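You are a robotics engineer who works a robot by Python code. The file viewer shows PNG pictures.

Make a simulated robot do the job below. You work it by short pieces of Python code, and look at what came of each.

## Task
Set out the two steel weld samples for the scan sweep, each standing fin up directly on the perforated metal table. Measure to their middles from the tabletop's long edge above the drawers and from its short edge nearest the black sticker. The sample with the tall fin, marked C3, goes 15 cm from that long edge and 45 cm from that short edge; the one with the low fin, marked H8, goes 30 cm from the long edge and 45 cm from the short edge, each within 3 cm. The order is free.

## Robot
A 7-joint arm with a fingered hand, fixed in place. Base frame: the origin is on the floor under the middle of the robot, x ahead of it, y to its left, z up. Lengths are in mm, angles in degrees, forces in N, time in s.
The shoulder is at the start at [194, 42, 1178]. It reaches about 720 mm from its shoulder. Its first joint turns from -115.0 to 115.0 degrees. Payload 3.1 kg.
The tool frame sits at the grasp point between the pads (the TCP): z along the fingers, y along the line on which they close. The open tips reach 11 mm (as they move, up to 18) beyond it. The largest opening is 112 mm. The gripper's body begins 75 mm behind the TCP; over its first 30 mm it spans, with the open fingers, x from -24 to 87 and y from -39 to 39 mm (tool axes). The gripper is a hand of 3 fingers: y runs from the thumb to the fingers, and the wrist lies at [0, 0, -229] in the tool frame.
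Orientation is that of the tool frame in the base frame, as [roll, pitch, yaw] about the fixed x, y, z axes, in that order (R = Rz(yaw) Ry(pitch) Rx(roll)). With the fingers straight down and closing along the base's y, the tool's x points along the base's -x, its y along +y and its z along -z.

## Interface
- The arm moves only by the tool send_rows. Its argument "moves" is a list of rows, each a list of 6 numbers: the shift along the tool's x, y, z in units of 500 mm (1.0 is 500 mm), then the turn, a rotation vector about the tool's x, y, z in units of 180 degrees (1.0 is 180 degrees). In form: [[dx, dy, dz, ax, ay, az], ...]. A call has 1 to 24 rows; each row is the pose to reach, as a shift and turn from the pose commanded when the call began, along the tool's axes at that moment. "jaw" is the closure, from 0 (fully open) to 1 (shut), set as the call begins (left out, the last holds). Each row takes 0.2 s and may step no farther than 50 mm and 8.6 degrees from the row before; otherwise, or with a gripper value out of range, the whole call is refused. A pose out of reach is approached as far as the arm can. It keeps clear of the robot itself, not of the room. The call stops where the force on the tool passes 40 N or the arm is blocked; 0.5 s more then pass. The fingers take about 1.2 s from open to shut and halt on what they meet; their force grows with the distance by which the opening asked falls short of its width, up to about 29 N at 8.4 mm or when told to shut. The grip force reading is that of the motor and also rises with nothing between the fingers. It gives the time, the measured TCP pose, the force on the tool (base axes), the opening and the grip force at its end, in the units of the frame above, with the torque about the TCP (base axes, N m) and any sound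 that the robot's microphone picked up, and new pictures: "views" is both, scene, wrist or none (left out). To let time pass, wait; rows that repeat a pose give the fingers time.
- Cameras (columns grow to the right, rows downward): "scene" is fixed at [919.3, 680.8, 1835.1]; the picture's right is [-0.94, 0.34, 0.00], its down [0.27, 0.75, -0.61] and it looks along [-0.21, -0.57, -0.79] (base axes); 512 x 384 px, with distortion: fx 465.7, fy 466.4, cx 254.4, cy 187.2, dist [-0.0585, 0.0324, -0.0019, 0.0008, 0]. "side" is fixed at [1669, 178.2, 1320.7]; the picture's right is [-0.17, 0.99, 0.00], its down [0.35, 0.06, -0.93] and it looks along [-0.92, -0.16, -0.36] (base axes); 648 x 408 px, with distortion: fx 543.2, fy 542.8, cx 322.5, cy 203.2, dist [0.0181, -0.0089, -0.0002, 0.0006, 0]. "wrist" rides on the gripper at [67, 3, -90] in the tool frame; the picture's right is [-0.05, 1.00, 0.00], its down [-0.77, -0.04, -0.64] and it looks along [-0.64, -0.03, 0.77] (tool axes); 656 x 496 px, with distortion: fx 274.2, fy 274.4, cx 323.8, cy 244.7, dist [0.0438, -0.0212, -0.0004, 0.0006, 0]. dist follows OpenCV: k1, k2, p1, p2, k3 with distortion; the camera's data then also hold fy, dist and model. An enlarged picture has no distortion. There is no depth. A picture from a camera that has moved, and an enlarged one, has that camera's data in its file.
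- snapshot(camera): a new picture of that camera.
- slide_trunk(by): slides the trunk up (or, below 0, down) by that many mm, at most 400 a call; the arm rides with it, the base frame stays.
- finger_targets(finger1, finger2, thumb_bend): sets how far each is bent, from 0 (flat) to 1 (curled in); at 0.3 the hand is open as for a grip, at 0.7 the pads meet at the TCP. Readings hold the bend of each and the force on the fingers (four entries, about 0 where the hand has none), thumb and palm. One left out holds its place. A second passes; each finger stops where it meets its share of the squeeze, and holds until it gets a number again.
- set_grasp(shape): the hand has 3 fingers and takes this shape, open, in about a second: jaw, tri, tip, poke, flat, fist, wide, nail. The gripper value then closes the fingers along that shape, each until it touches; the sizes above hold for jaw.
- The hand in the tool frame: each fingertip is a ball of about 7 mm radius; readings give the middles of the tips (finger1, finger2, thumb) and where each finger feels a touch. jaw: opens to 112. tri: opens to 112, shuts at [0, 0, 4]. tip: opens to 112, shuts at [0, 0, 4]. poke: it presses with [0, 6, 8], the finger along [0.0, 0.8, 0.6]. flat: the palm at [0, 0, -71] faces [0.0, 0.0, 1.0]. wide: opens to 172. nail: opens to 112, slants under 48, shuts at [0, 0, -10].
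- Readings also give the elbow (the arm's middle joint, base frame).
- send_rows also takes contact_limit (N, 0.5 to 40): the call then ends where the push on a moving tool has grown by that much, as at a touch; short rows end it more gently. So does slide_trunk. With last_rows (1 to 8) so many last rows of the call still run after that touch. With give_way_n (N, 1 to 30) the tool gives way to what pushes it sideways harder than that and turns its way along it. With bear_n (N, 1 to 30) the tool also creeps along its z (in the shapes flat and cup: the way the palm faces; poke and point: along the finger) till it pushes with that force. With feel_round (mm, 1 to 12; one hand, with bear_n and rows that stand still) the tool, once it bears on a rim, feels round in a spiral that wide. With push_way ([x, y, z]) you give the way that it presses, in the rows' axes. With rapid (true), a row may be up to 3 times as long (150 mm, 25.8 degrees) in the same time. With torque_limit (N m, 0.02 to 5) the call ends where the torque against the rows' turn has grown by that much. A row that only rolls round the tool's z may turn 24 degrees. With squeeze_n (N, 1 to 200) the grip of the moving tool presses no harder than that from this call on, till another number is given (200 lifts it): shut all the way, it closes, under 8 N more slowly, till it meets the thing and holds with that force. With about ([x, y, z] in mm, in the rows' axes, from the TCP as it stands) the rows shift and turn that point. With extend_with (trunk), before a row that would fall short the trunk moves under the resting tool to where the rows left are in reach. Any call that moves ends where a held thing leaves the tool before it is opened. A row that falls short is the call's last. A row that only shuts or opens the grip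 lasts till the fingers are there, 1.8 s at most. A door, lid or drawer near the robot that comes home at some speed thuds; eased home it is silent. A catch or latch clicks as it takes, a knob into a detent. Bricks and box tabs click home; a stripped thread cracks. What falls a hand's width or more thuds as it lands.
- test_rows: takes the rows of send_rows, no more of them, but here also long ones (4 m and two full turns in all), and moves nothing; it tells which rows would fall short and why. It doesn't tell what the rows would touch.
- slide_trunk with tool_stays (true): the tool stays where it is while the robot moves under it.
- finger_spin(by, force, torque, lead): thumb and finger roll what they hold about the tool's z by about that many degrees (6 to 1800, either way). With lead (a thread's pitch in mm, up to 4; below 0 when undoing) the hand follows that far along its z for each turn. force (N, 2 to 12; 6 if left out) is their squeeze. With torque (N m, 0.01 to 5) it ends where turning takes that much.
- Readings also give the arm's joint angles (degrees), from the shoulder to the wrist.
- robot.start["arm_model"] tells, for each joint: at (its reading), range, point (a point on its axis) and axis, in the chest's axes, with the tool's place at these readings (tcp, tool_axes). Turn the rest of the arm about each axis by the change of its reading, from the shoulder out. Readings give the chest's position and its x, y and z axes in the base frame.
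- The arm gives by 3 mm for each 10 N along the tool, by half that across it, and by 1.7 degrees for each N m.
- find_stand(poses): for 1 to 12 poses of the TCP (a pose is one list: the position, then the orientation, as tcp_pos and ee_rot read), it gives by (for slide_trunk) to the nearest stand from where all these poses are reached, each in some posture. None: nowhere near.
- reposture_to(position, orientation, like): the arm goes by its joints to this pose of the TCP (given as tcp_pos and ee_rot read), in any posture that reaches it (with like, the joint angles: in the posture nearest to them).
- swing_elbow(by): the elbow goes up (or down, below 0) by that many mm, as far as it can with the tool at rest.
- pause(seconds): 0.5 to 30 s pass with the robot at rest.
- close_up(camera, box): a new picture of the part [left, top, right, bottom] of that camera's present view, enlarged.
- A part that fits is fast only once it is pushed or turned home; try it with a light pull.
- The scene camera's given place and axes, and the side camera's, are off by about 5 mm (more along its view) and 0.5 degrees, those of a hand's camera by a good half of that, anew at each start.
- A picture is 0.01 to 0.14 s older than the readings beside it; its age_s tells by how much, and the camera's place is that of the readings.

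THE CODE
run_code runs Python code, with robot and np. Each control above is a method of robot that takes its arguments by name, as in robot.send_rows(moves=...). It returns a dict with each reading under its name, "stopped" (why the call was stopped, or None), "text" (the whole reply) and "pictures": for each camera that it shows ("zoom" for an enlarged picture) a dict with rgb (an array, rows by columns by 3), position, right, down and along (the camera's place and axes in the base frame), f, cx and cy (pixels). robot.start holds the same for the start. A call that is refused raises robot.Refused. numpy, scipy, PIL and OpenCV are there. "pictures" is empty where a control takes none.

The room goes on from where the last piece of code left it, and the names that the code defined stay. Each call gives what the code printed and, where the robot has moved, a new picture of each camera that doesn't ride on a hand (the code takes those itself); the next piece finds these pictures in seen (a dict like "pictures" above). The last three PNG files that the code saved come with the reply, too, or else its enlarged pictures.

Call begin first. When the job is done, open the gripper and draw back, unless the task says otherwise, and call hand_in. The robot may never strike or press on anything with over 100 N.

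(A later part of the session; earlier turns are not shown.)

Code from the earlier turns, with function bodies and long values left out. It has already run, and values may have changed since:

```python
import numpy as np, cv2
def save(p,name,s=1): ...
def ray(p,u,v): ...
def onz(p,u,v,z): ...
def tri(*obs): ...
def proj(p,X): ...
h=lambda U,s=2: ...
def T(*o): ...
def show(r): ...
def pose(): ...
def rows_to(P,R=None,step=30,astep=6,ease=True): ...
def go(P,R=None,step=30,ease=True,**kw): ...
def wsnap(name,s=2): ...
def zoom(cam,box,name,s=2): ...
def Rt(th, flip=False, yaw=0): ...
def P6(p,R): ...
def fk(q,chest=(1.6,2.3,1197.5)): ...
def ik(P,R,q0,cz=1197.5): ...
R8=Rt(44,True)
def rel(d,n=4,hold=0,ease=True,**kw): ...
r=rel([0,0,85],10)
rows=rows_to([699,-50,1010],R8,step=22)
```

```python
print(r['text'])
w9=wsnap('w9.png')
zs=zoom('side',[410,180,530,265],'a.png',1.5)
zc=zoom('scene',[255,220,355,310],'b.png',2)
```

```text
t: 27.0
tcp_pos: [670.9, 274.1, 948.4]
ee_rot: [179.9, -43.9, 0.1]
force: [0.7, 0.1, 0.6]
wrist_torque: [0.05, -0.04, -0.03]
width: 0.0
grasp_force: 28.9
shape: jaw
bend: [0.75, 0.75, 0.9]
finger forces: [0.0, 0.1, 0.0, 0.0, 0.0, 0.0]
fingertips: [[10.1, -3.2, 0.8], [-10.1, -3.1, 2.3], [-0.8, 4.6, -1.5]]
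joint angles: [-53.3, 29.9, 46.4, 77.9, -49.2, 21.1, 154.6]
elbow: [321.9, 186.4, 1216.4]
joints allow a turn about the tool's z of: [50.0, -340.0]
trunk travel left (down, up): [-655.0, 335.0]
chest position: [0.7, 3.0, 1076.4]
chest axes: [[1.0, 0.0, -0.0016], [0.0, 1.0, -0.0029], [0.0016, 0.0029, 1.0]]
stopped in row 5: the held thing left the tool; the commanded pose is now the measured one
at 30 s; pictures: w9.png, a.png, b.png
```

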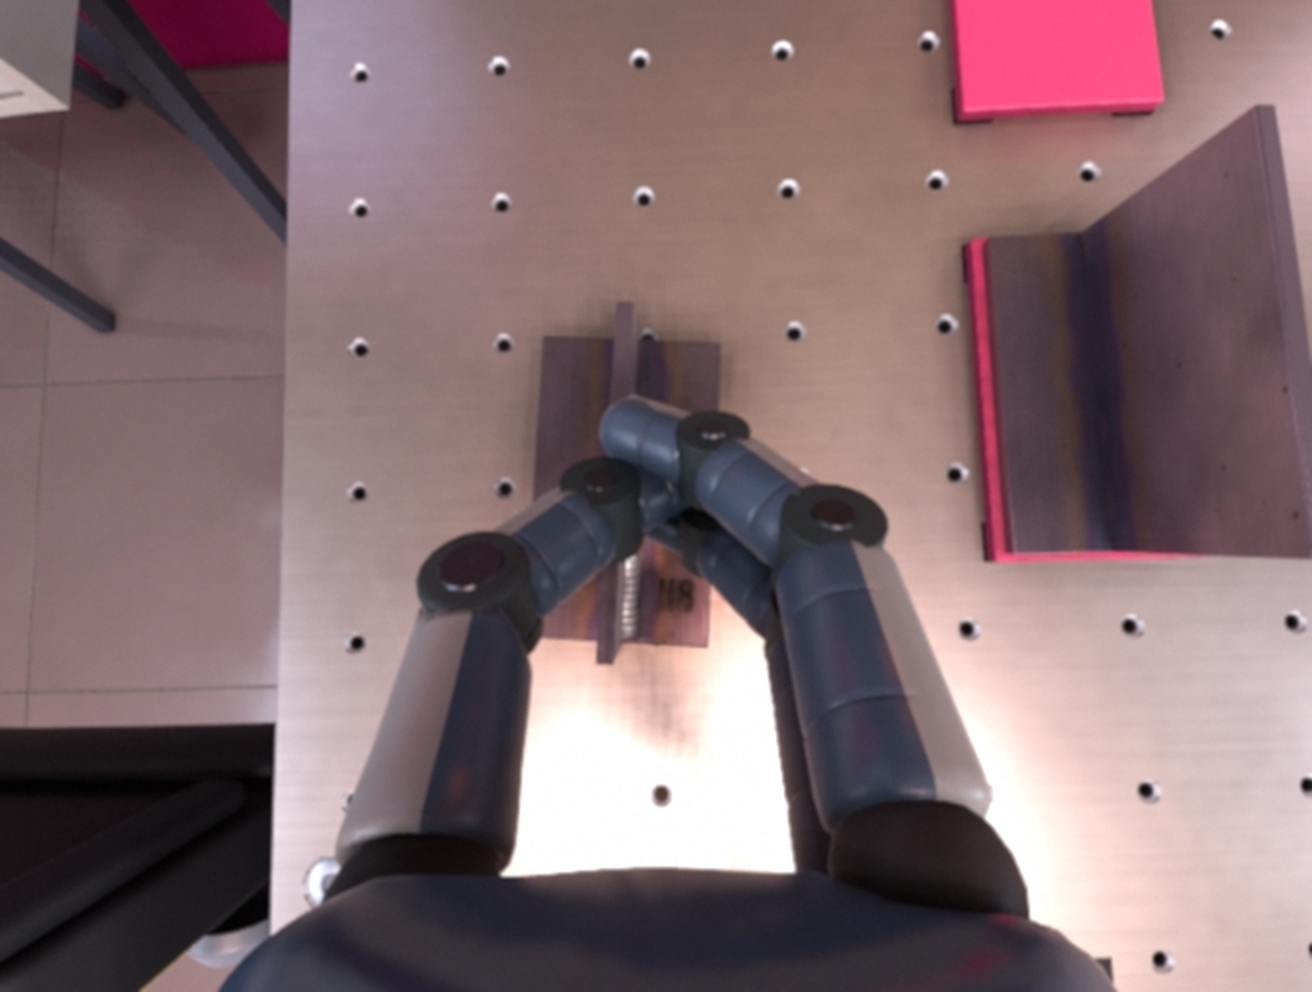

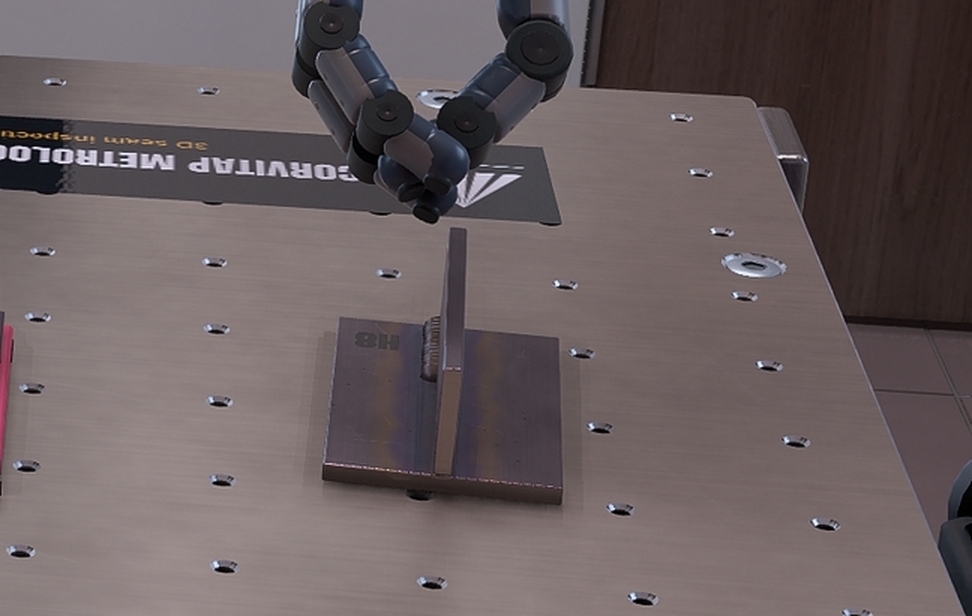

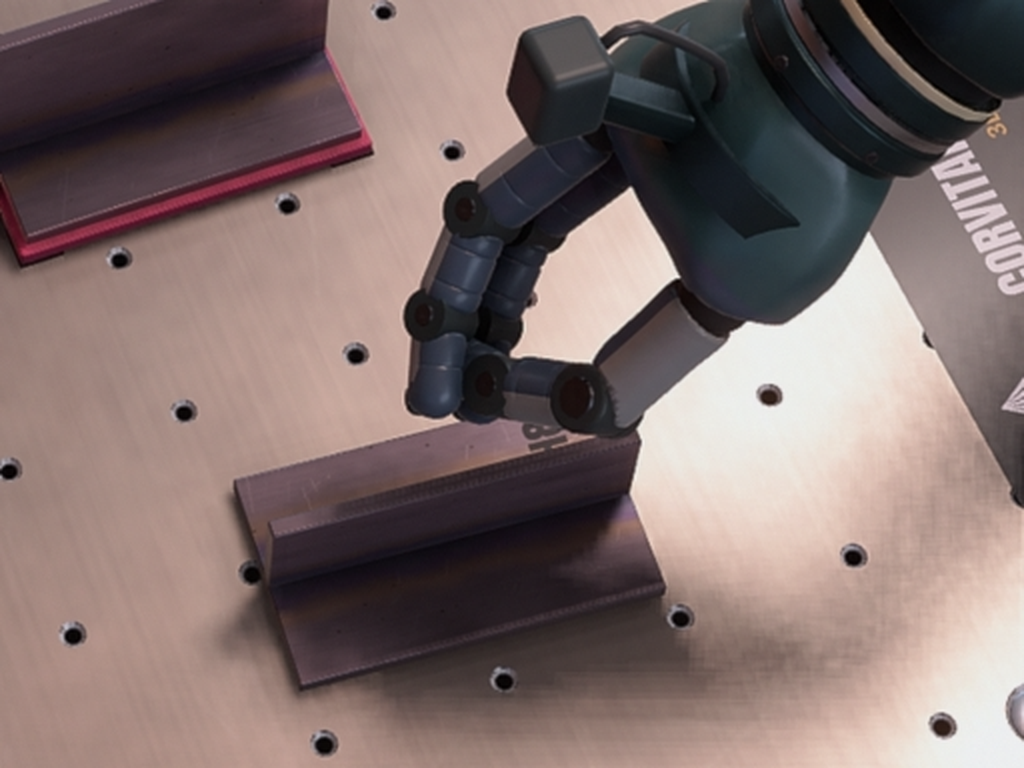

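```python
r=rel([0,0,25],5,hold=2,jaw=0.5)
for th in (22,25,28,31):
    print(th,robot.test_rows(moves=rows_to([675,280,901],Rt(th,True)))['text'][:200])
w10=wsnap('w10.png')
```

```text
{'t': 33.4, 'stopped': None, 'tcp_pos': [670.1, 275.5, 974.2], 'ee_rot': [179.9, -43.9, 0.2], 'force': [0.2, -1.7, 0.1], 'wrist_torque': [0.0, -0.01, 0.02], 'width': 55.7, 'grasp_force': 0.1}
22 every row is in reach
fingertips at the last pose, as now bent (base frame): [[687.0, 245.0, 901.0], [668.0, 244.0, 894.0], [677.0, 315.0, 898.0]]
25 every row is in reach
fingertips at the last pose, as now bent (base frame): [[687.0, 245.0, 902.0], [669.0, 244.0, 893.0], [677.0, 315.0, 898.0]]
28 every row is in reach
fingertips at the last pose, as now bent (base frame): [[687.0, 245.0, 902.0], [669.0, 244.0, 893.0], [678.0, 315.0, 898.0]]
31 every row is in reach
fingertips at the last pose, as now bent (base frame): [[687.0, 245.0, 903.0], [670.0, 244.0, 892.0], [678.0, 315.0, 899.0]]
at 33 s; pictures: scene, side, w10.png
```

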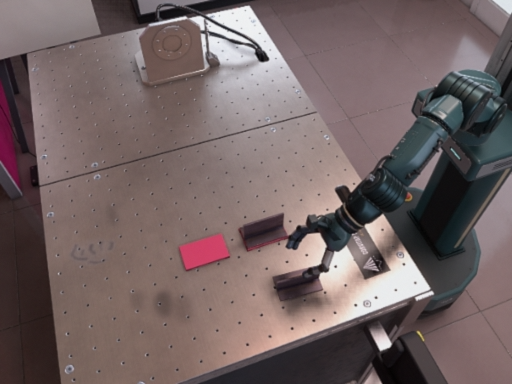

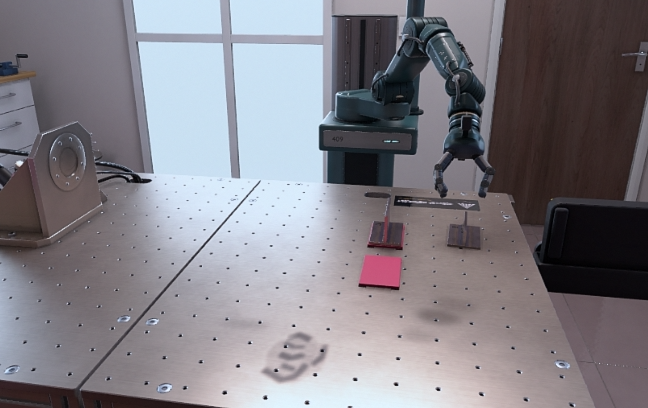

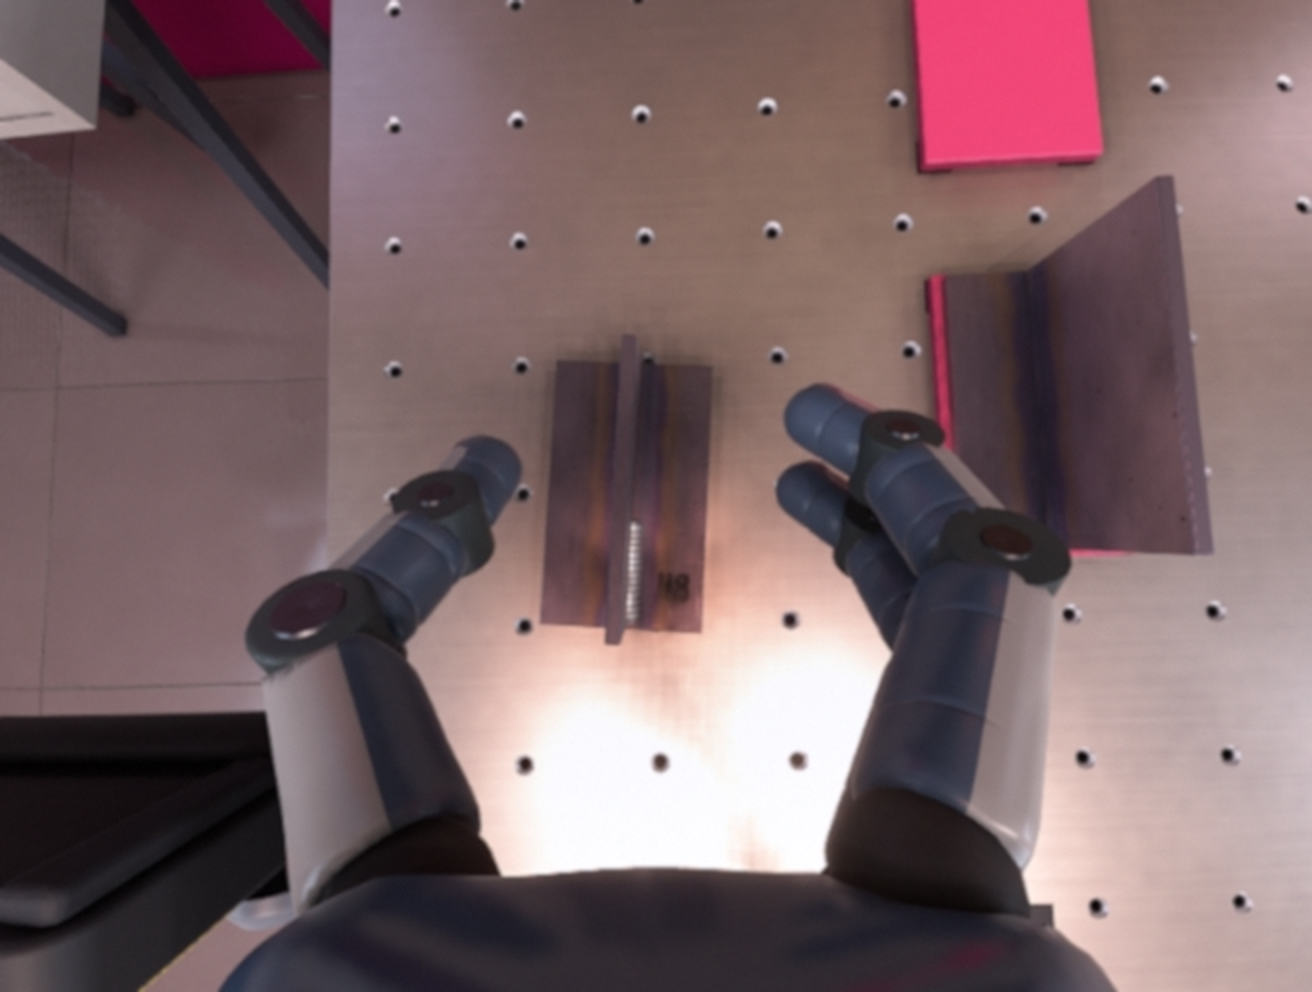

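```python
B=np.array([onz(w10,h(U),h(V),885) for U,V in[(556,361),(712,366),(701,632),(540,624)]]); print(B,B.mean(0))
F=np.array([onz(w10,h(U),h(V),915) for U,V in[(629,335),(613,644)]]); print(F,F.mean(0))
yaw=np.degrees(np.arctan2(*(F[0]-F[1])[[1,0]])); print(yaw)
R8=Rt(25,True,yaw)
c=F.mean(0)
print(robot.test_rows(moves=rows_to([c[0]-1,c[1],935],R8))['text'])
r=go([c[0]-1,c[1],935],R8,jaw=0.8,step=15); print(r['joint angles'],r['fingertips'])
w11=wsnap('w11.png')
zs=zoom('side',[410,180,530,265],'a.png',1.5)
```

```text
[[722.7 309.4 885. ]
 [718.5 251.1 885. ]
 [621.3 258.8 885. ]
 [625.6 317.  885. ]] [672.  284.1 885. ]
[[720.5 280.  915. ]
 [623.7 287.6 915. ]] [672.1 283.8 915. ]
-4.4850016283374075
every row is in reach
fingertips at the last pose, as now bent (base frame): [[680.0, 248.0, 936.0], [662.0, 249.0, 927.0], [676.0, 319.0, 932.0]]
{'t': 35.1, 'stopped': None, 'tcp_pos': [672.7, 283.2, 934.6], 'ee_rot': [-179.8, -25.0, -4.5], 'force': [-0.6, -0.3, 0.3], 'wrist_torque': [0.01, -0.02, 0.03], 'width': 22.8, 'grasp_force': 0.1}
[-34.7, 7.2, 60.2, 43.6, -15.5, 55.6, 128.5] [[9.8, 17.0, 4.0], [-9.9, 17.6, 4.1], [-0.5, -19.5, 3.9]]
at 35 s; pictures: scene, side, w11.png, a.png
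```

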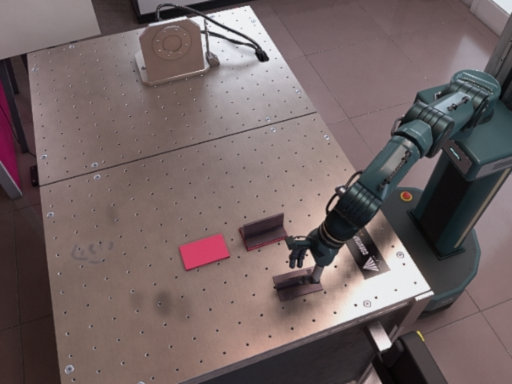

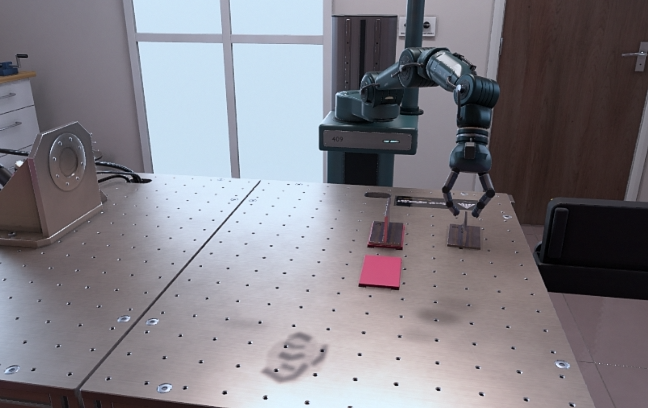

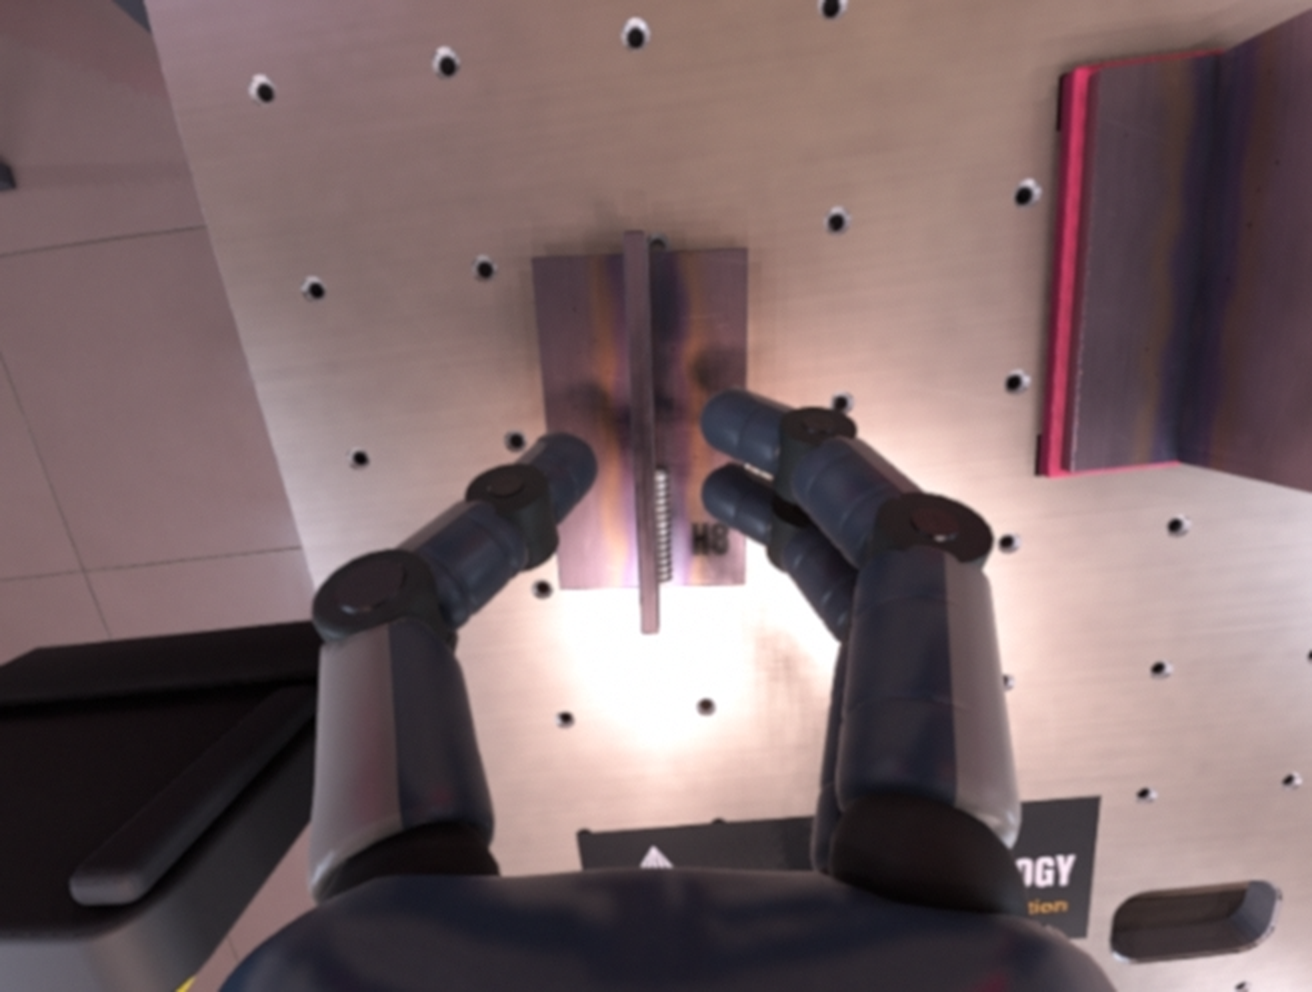

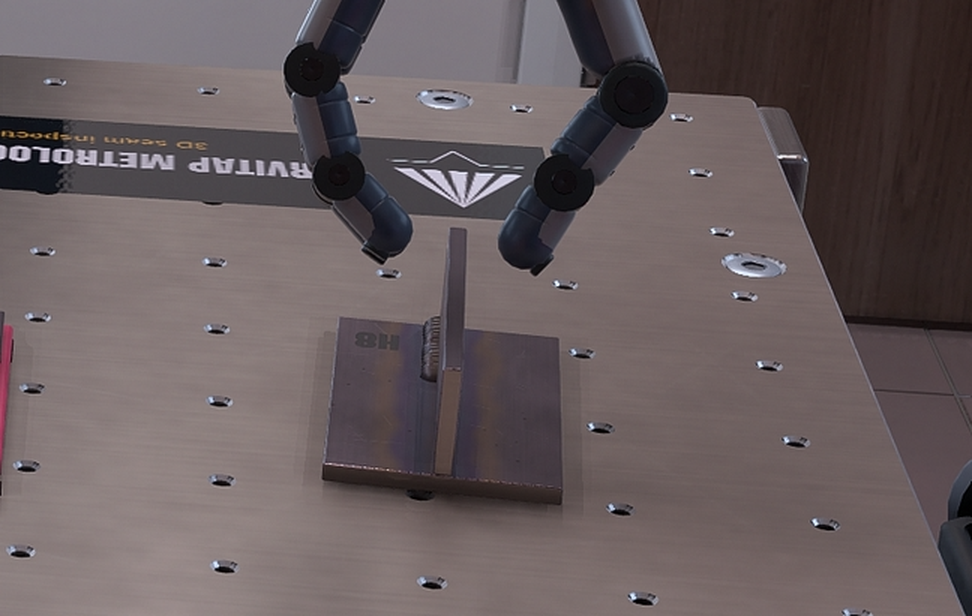

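```python
F=np.array([onz(w11,h(U),h(V),915) for U,V in[(634,231),(650,633)]]); print(F,F.mean(0))
r=go([671,284,904.5],R8,step=3,ease=False,contact_limit=3)
r=rel([0,0,0],1,hold=7,jaw=1.0,squeeze_n=15); print(r['text'])
w12=wsnap('w12.png',1.5)
```

```text
[[720.  281.  915. ]
 [624.  289.1 915. ]] [672. 285. 915.]
{'t': 37.6, 'stopped': None, 'tcp_pos': [670.1, 283.3, 904.6], 'ee_rot': [-179.9, -24.9, -4.5], 'force': [-0.2, 0.3, 0.6], 'wrist_torque': [-0.01, 0.01, -0.01], 'width': 22.8, 'grasp_force': 0.0}
{'t': 40.2, 'stopped': None, 'tcp_pos': [670.3, 283.5, 904.3], 'ee_rot': [-180.0, -25.0, -4.4], 'force': [0.4, 0.0, -0.3], 'wrist_torque': [-0.03, 0.0, -0.01], 'width': 2.1, 'grasp_force': 15.1}
t: 40.2
tcp_pos: [670.3, 283.5, 904.3]
ee_rot: [-180.0, -25.0, -4.4]
force: [0.4, 0.0, -0.3]
mean force: [0.21, 0.11, 0.14]
wrist_torque: [-0.03, 0.0, -0.01]
width: 2.1
grasp_force: 15.1
shape: jaw
bend: [0.71, 0.71, 0.68]
finger forces: [5.4, 6.7, 0.0, 0.0, 12.4, 0.1]
fingertips: [[10.9, 4.3, 4.4], [-10.4, 4.7, 4.4], [1.0, -9.5, 3.0]]
touch: [[10.6, 0.1, 4.3], [-10.0, 0.9, 4.6], [0.0, -4.2, 2.7]]
joint angles: [-35.7, 8.4, 61.6, 48.1, -16.8, 49.8, 130.4]
elbow: [373.0, 186.4, 1162.4]
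joints allow a turn about the tool's z of: [50.0, -310.0]
trunk travel left (down, up): [-655.0, 335.0]
chest position: [1.2, 3.6, 1077.3]
chest axes: [[1.0, 0.0, -0.0022], [0.0, 1.0, -0.0029], [0.0022, 0.0029, 1.0]]
at 40 s; pictures: scene, side, w12.png
```

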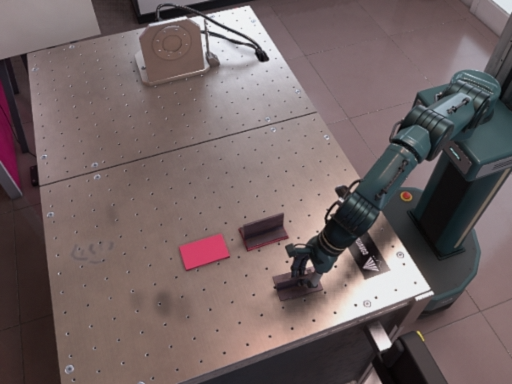

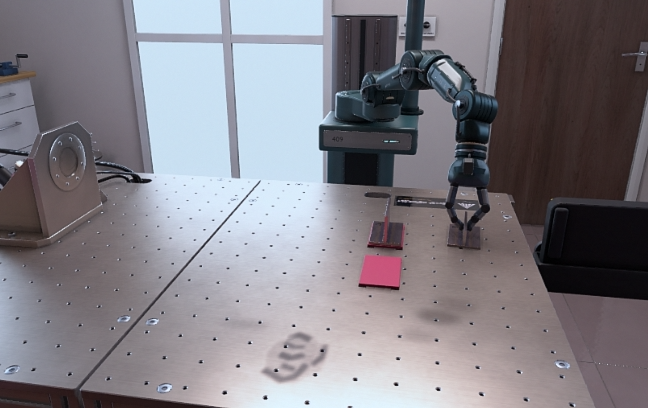

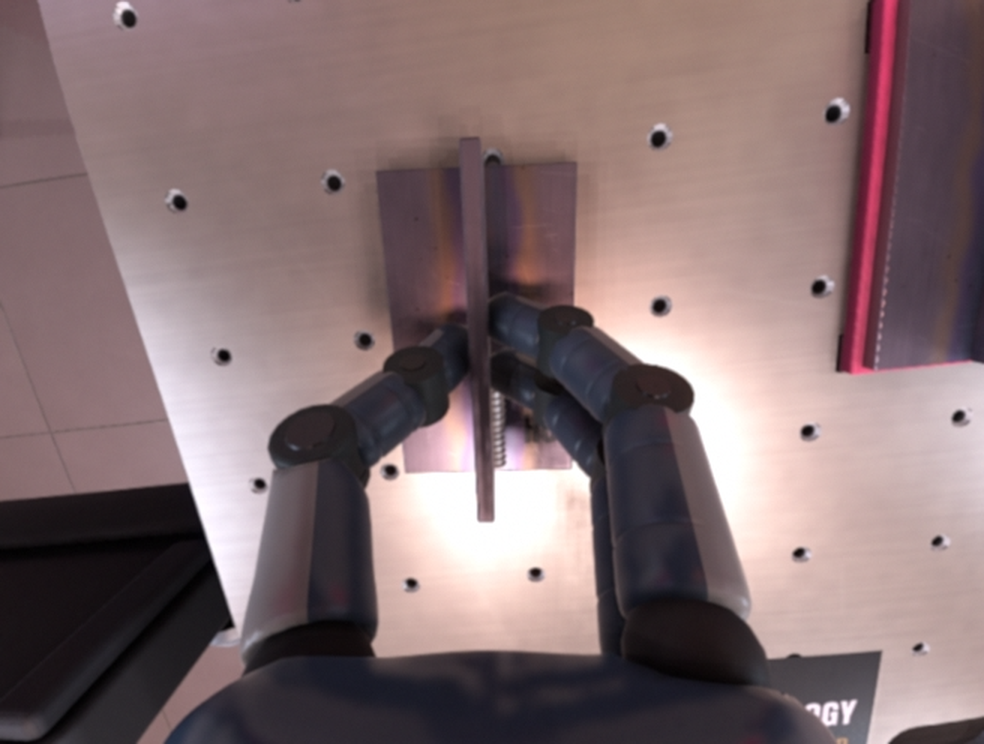

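```python
r=rel([0,0,9],6,hold=4); print(r['fingertips'],r['finger forces'])
w13=wsnap('w13.png',1.5)
r=show(robot.pause(seconds=4)); print(r['text'])
w14=wsnap('w14.png',1.5)
zs=zoom('side',[410,180,530,265],'a.png',1.5)
```

```text
{'t': 42.3, 'stopped': None, 'tcp_pos': [671.2, 282.9, 914.3], 'ee_rot': [-180.0, -25.0, -4.4], 'force': [0.1, -0.3, -3.5], 'wrist_torque': [-0.02, -0.03, 0.0], 'width': 2.1, 'grasp_force': 15.5}
[[10.9, 4.3, 4.4], [-10.4, 4.7, 4.4], [1.0, -9.5, 3.0]] [5.7, 6.4, 0.1, 0.1, 12.1, 0.0]
{'t': 46.3, 'stopped': None, 'tcp_pos': [671.2, 282.9, 914.3], 'ee_rot': [-180.0, -25.0, -4.4], 'force': [-0.1, -0.7, -2.9], 'wrist_torque': [0.01, -0.03, -0.01], 'width': 2.0, 'grasp_force': 14.9}
t: 46.3
tcp_pos: [671.2, 282.9, 914.3]
ee_rot: [-180.0, -25.0, -4.4]
force: [-0.1, -0.7, -2.9]
mean force: [0.1, 0.0, -3.4]
wrist_torque: [0.01, -0.03, -0.01]
width: 2.0
grasp_force: 14.9
shape: jaw
bend: [0.71, 0.71, 0.68]
finger forces: [5.7, 6.9, 0.0, 0.1, 12.7, 0.0]
fingertips: [[10.9, 4.3, 4.4], [-10.0, 4.2, 3.9], [1.0, -9.5, 3.0]]
touch: [[9.6, 0.7, 4.3], [-9.7, 0.5, 4.2], [-0.2, -5.9, 3.0]]
joint angles: [-35.5, 8.2, 60.9, 47.2, -16.4, 51.3, 129.9]
elbow: [370.6, 182.4, 1164.6]
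trunk travel left (down, up): [-655.0, 335.0]
chest position: [1.4, 3.7, 1077.3]
chest axes: [[1.0, 0.0, -0.0025], [0.0, 1.0, -0.003], [0.0025, 0.003, 1.0]]
at 46 s; pictures: scene, side, w13.png, w14.png, a.png
```

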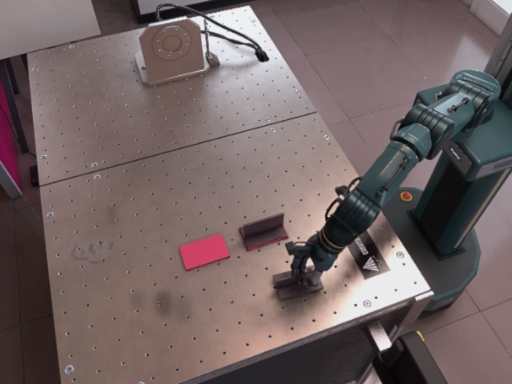

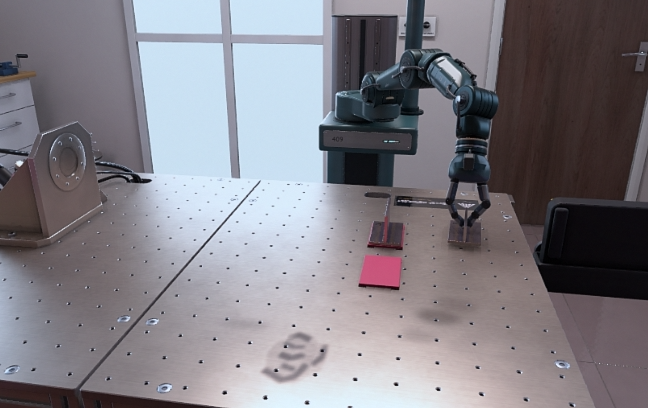

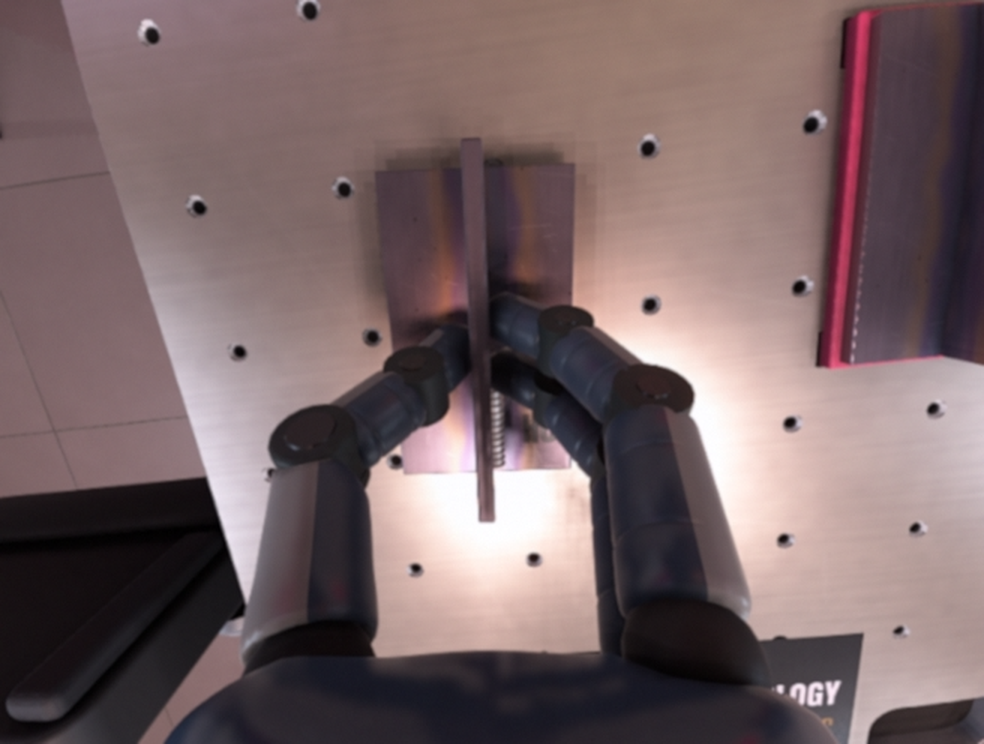

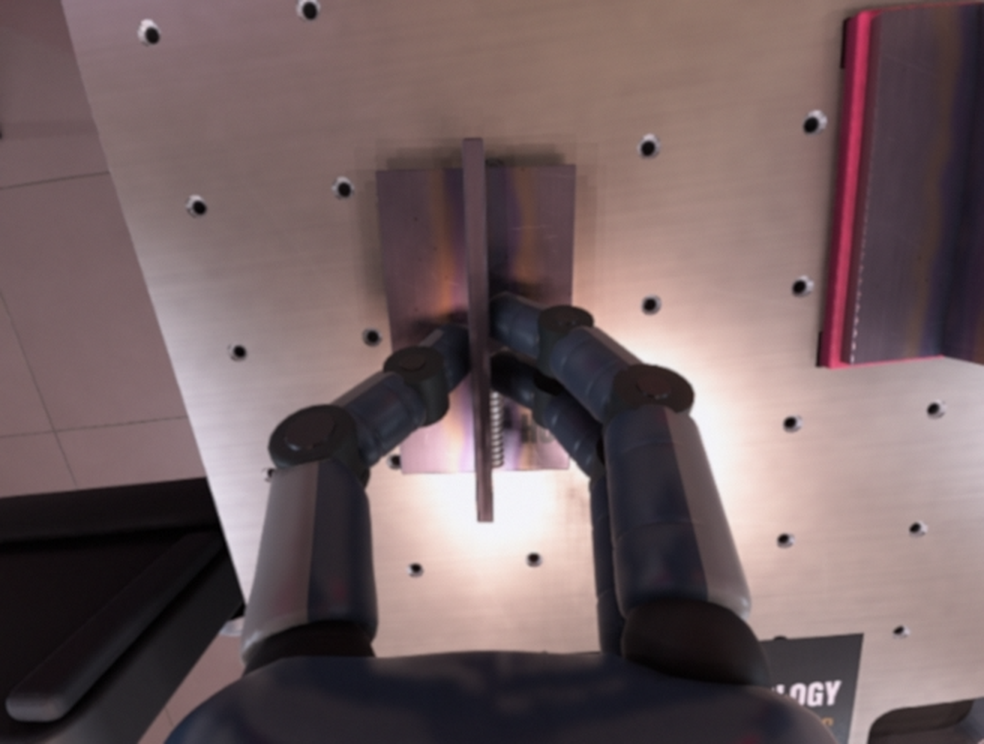

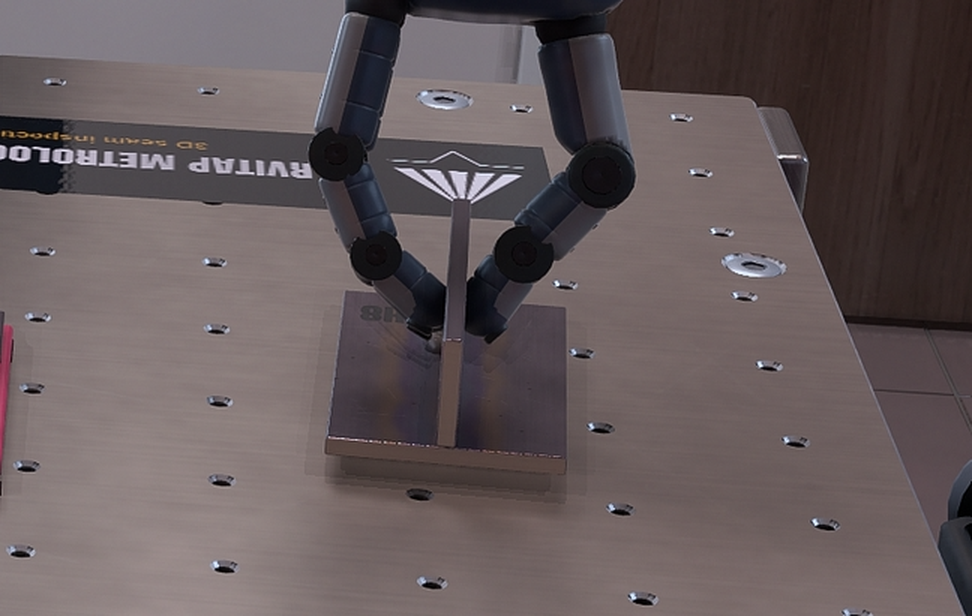

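```python
R8=Rt(25,True,0)
def carry(P,R,step=10):
    rows=rows_to(P,R,step)
    t=robot.test_rows(moves=rows)['text']
    if not t.startswith('every'): print(t); raise RuntimeError('reach')
    r=show(robot.send_rows(moves=rows)); print(r['joint angles'],r['fingertips'],r['finger forces'])
    if r['stopped']: raise RuntimeError(r['stopped'])
    return r
r=carry([568,255,917],R8)
w15=wsnap('w15.png',1.5)
```

```text
{'t': 50.0, 'stopped': None, 'tcp_pos': [566.2, 255.8, 916.3], 'ee_rot': [179.7, -25.0, 0.0], 'force': [0.1, -0.4, -4.9], 'wrist_torque': [-0.02, 0.0, -0.03], 'width': 2.0, 'grasp_force': 15.2}
[-46.4, 20.4, 33.4, 99.5, -24.7, 26.5, 136.3] [[10.9, 4.3, 4.4], [-10.0, 4.2, 3.9], [1.0, -9.5, 3.0]] [5.7, 7.0, 0.0, 0.1, 12.7, 0.0]
at 50 s; pictures: scene, side, w15.png
```

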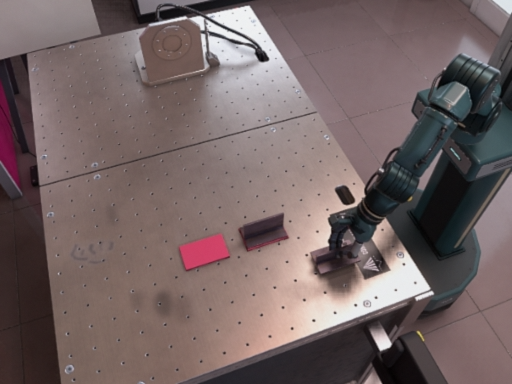

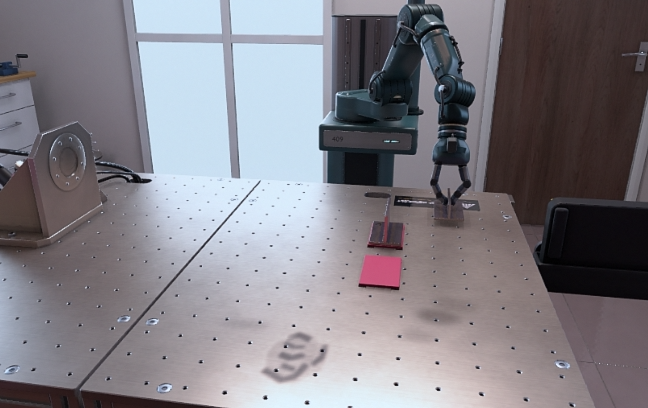

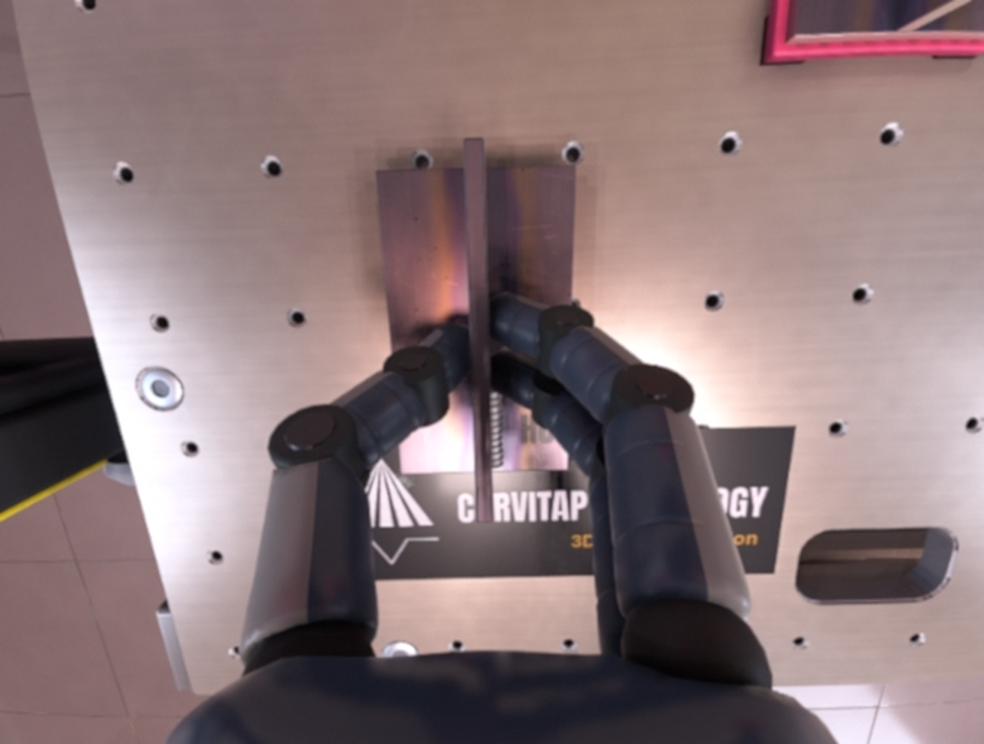

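```python
r=carry([568,135,917],R8)
r=carry([570,10,917],R8)
w16=wsnap('w16.png',1.5)
```

```text
{'t': 54.0, 'stopped': None, 'tcp_pos': [568.2, 134.3, 916.0], 'ee_rot': [-179.8, -25.0, -0.3], 'force': [-0.5, 0.1, -2.9], 'wrist_torque': [-0.01, 0.0, 0.02], 'width': 2.0, 'grasp_force': 15.0}
[-29.9, 17.7, 23.7, 117.3, -19.0, 15.1, 119.7] [[10.9, 4.3, 4.4], [-10.0, 4.2, 3.9], [1.0, -9.5, 3.0]] [6.0, 6.9, 0.0, 0.0, 12.8, 0.0]
{'t': 58.2, 'stopped': None, 'tcp_pos': [570.7, 11.6, 918.5], 'ee_rot': [-179.8, -24.9, 0.1], 'force': [0.0, -0.1, -3.2], 'wrist_torque': [-0.02, 0.02, 0.03], 'width': 2.0, 'grasp_force': 14.8}
[-2.1, 1.4, 19.4, 124.0, 0.1, 11.6, 90.4] [[10.9, 4.3, 4.4], [-10.0, 4.2, 3.9], [1.0, -9.5, 3.0]] [5.9, 6.9, 0.1, 0.0, 12.9, 0.0]
at 58 s; pictures: scene, side, w16.png
```

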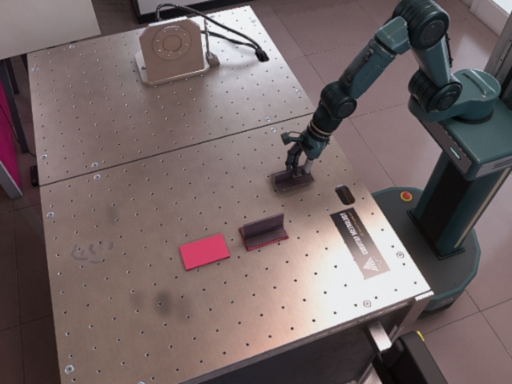

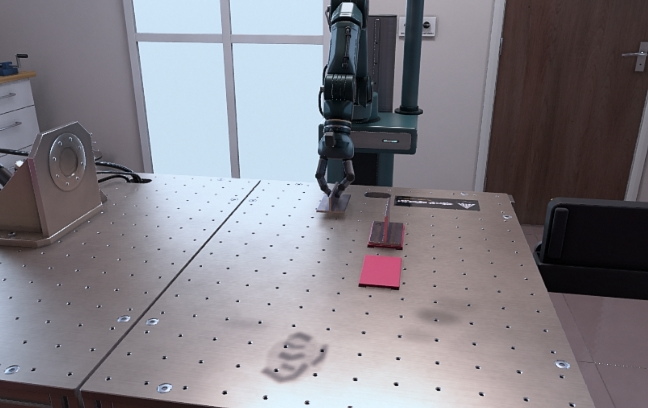

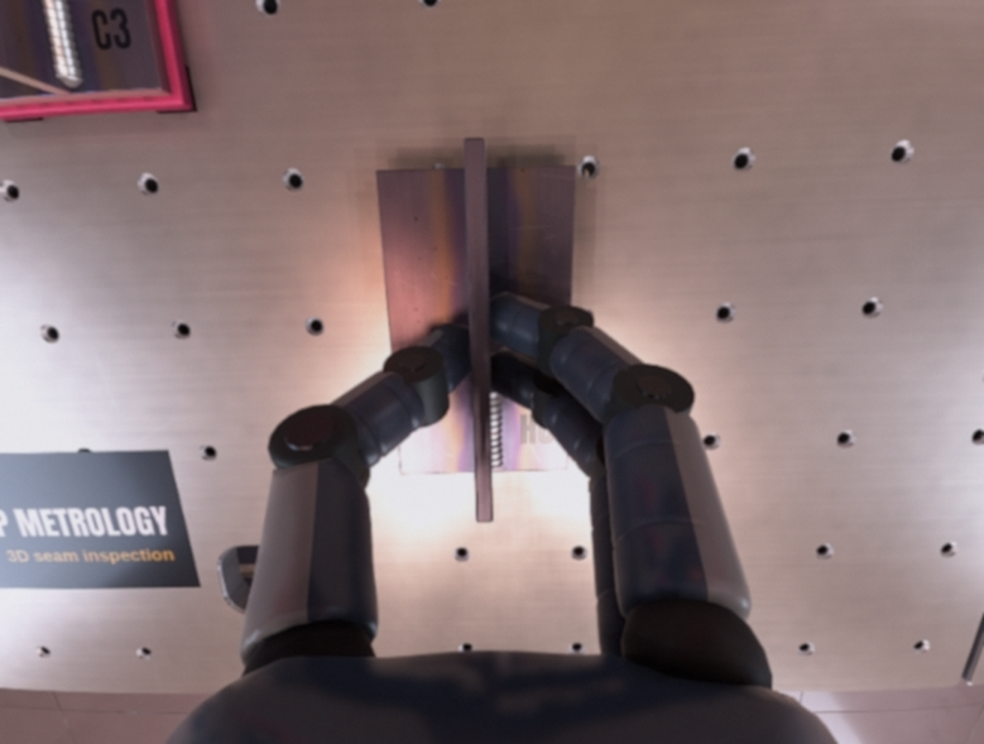

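```python
r=carry([698,-51.5,914],R8)
r=go([698,-51.5,899],R8,step=1,ease=False,contact_limit=4)
r=show(robot.pause(seconds=0.7)); print(r['text'])
w17=wsnap('w17.png',1.5)
zs=zoom('side',[250,170,370,260],'a.png',1.5)
```

```text
{'t': 63.0, 'stopped': None, 'tcp_pos': [697.4, -52.8, 913.9], 'ee_rot': [179.9, -25.1, -0.3], 'force': [0.0, -1.0, -3.4], 'wrist_torque': [-0.02, -0.02, -0.02], 'width': 1.9, 'grasp_force': 14.8}
[5.6, 0.1, 45.6, 77.6, 4.4, 31.6, 81.3] [[10.9, 4.3, 4.4], [-10.0, 4.2, 3.9], [-0.9, -9.9, 3.1]] [5.7, 7.3, 0.0, 0.0, 12.9, 0.0]
{'t': 65.9, 'stopped': "stopped in row 12: the force on the tool changed by as much as was asked; the commanded pose now lies on the row's line, as far along as the tool got", 'tcp_pos': [698.5, -52.3, 906.0], 'ee_rot': [180.0, -25.0, 0.4], 'force': [0.0, -0.3, -2.1], 'wrist_torque': [-0.04, -0.05, -0.01], 'width': 1.9, 'grasp_force': 14.8}
{'t': 66.6, 'stopped': None, 'tcp_pos': [698.3, -52.8, 906.0], 'ee_rot': [179.9, -25.1, 0.4], 'force': [0.3, 0.3, -1.7], 'wrist_torque': [0.0, -0.01, -0.02], 'width': 1.9, 'grasp_force': 15.5}
t: 66.6
tcp_pos: [698.3, -52.8, 906.0]
ee_rot: [179.9, -25.1, 0.4]
force: [0.3, 0.3, -1.7]
mean force: [-0.26, 0.46, -1.53]
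wrist_torque: [0.0, -0.01, -0.02]
width: 1.9
grasp_force: 15.5
shape: jaw
bend: [0.71, 0.71, 0.68]
finger forces: [5.6, 7.4, 0.0, 0.0, 13.4, 0.0]
fingertips: [[9.8, 5.6, 2.9], [-10.0, 4.2, 3.9], [-0.9, -9.9, 3.1]]
touch: [[9.5, 0.3, 3.5], [-9.4, 0.0, 3.6], [-0.3, -5.2, 3.1]]
joint angles: [5.6, -0.1, 46.8, 77.7, 4.8, 30.4, 80.4]
elbow: [390.5, -31.0, 1213.3]
trunk travel left (down, up): [-655.0, 335.0]
chest position: [1.9, 0.5, 1077.0]
chest axes: [[1.0, 0.0001, -0.0025], [-0.0001, 1.0, -0.0009], [0.0025, 0.0009, 1.0]]
at 67 s; pictures: scene, side, w17.png, a.png
```

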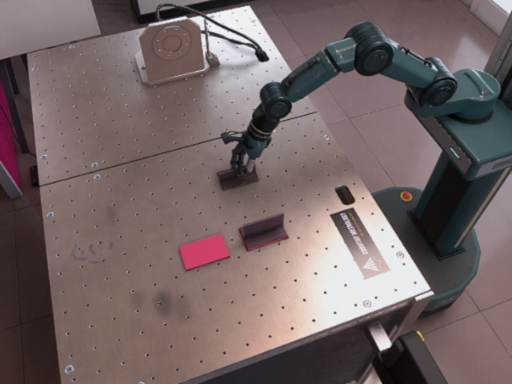

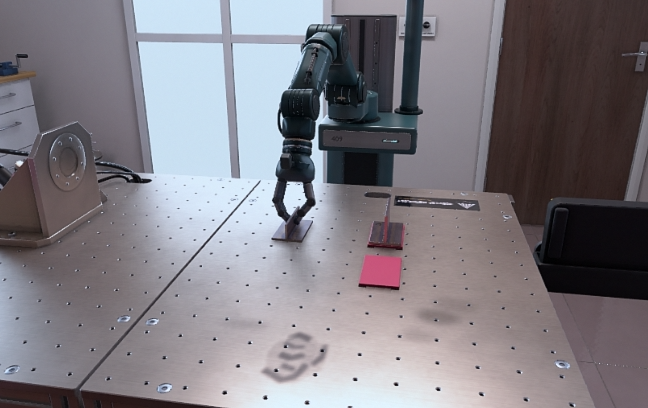

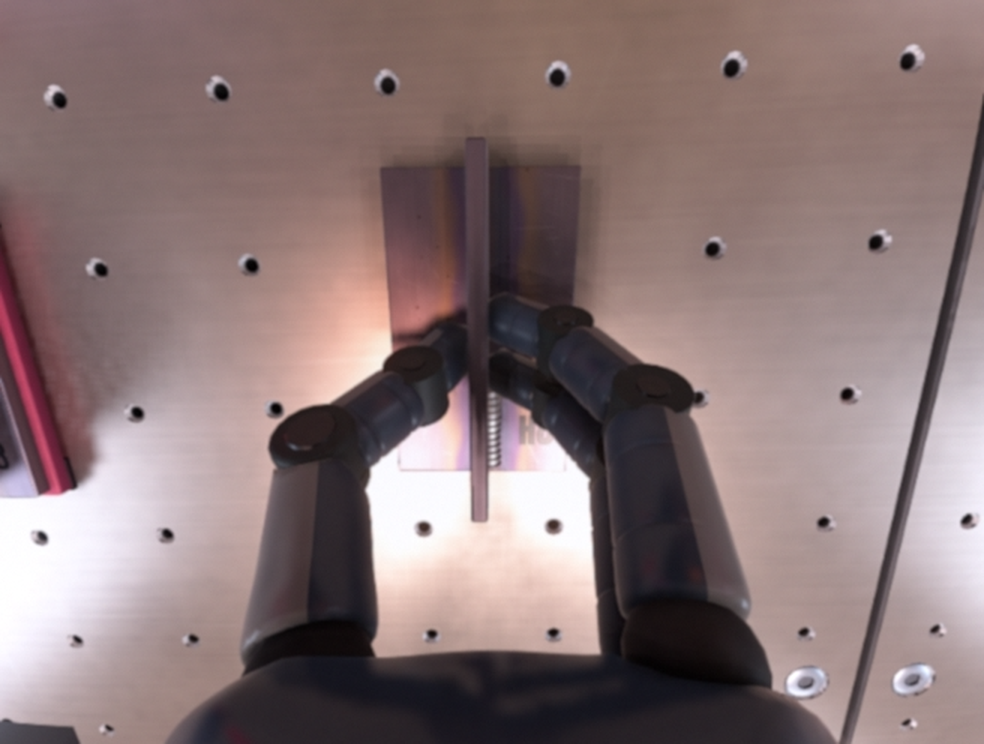

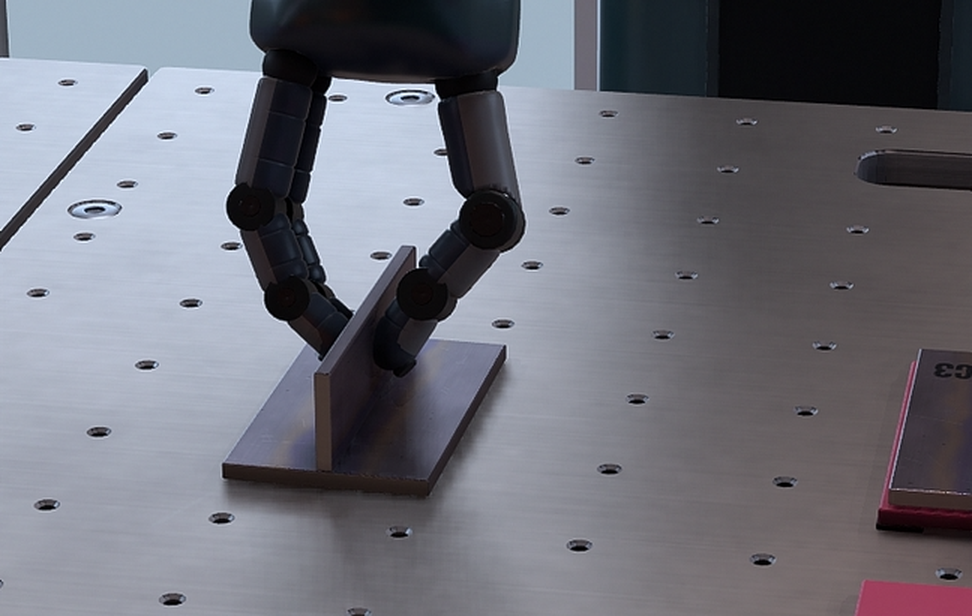

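```python
r=rel([0,0,-0.7],1,hold=2)
r=rel([0,0,0],1,hold=4,jaw=0.76); print(r['fingertips'],r['finger forces'])
r=rel([0,0,95],10)
w18=wsnap('w18.png',2)
```

```text
{'t': 67.3, 'stopped': None, 'tcp_pos': [698.3, -52.8, 905.9], 'ee_rot': [179.9, -25.1, 0.4], 'force': [0.3, 0.0, -0.4], 'wrist_torque': [-0.01, 0.01, 0.02], 'width': 1.9, 'grasp_force': 14.8}
{'t': 69.3, 'stopped': None, 'tcp_pos': [699.4, -51.6, 905.1], 'ee_rot': [180.0, -25.0, 0.4], 'force': [-0.3, -0.8, 0.7], 'wrist_torque': [0.0, 0.03, 0.02], 'width': 26.7, 'grasp_force': 0.0}
[[10.2, 19.6, 4.4], [-9.3, 19.9, 3.8], [-0.1, -21.3, 4.3]] [0.0, 0.0, 0.1, 0.0, 0.0, 0.0]
{'t': 71.6, 'stopped': None, 'tcp_pos': [698.2, -52.7, 999.3], 'ee_rot': [180.0, -25.0, 0.4], 'force': [-1.1, -0.3, 0.7], 'wrist_torque': [0.01, 0.02, -0.01], 'width': 26.7, 'grasp_force': 0.1}
at 72 s; pictures: scene, side, w18.png
```

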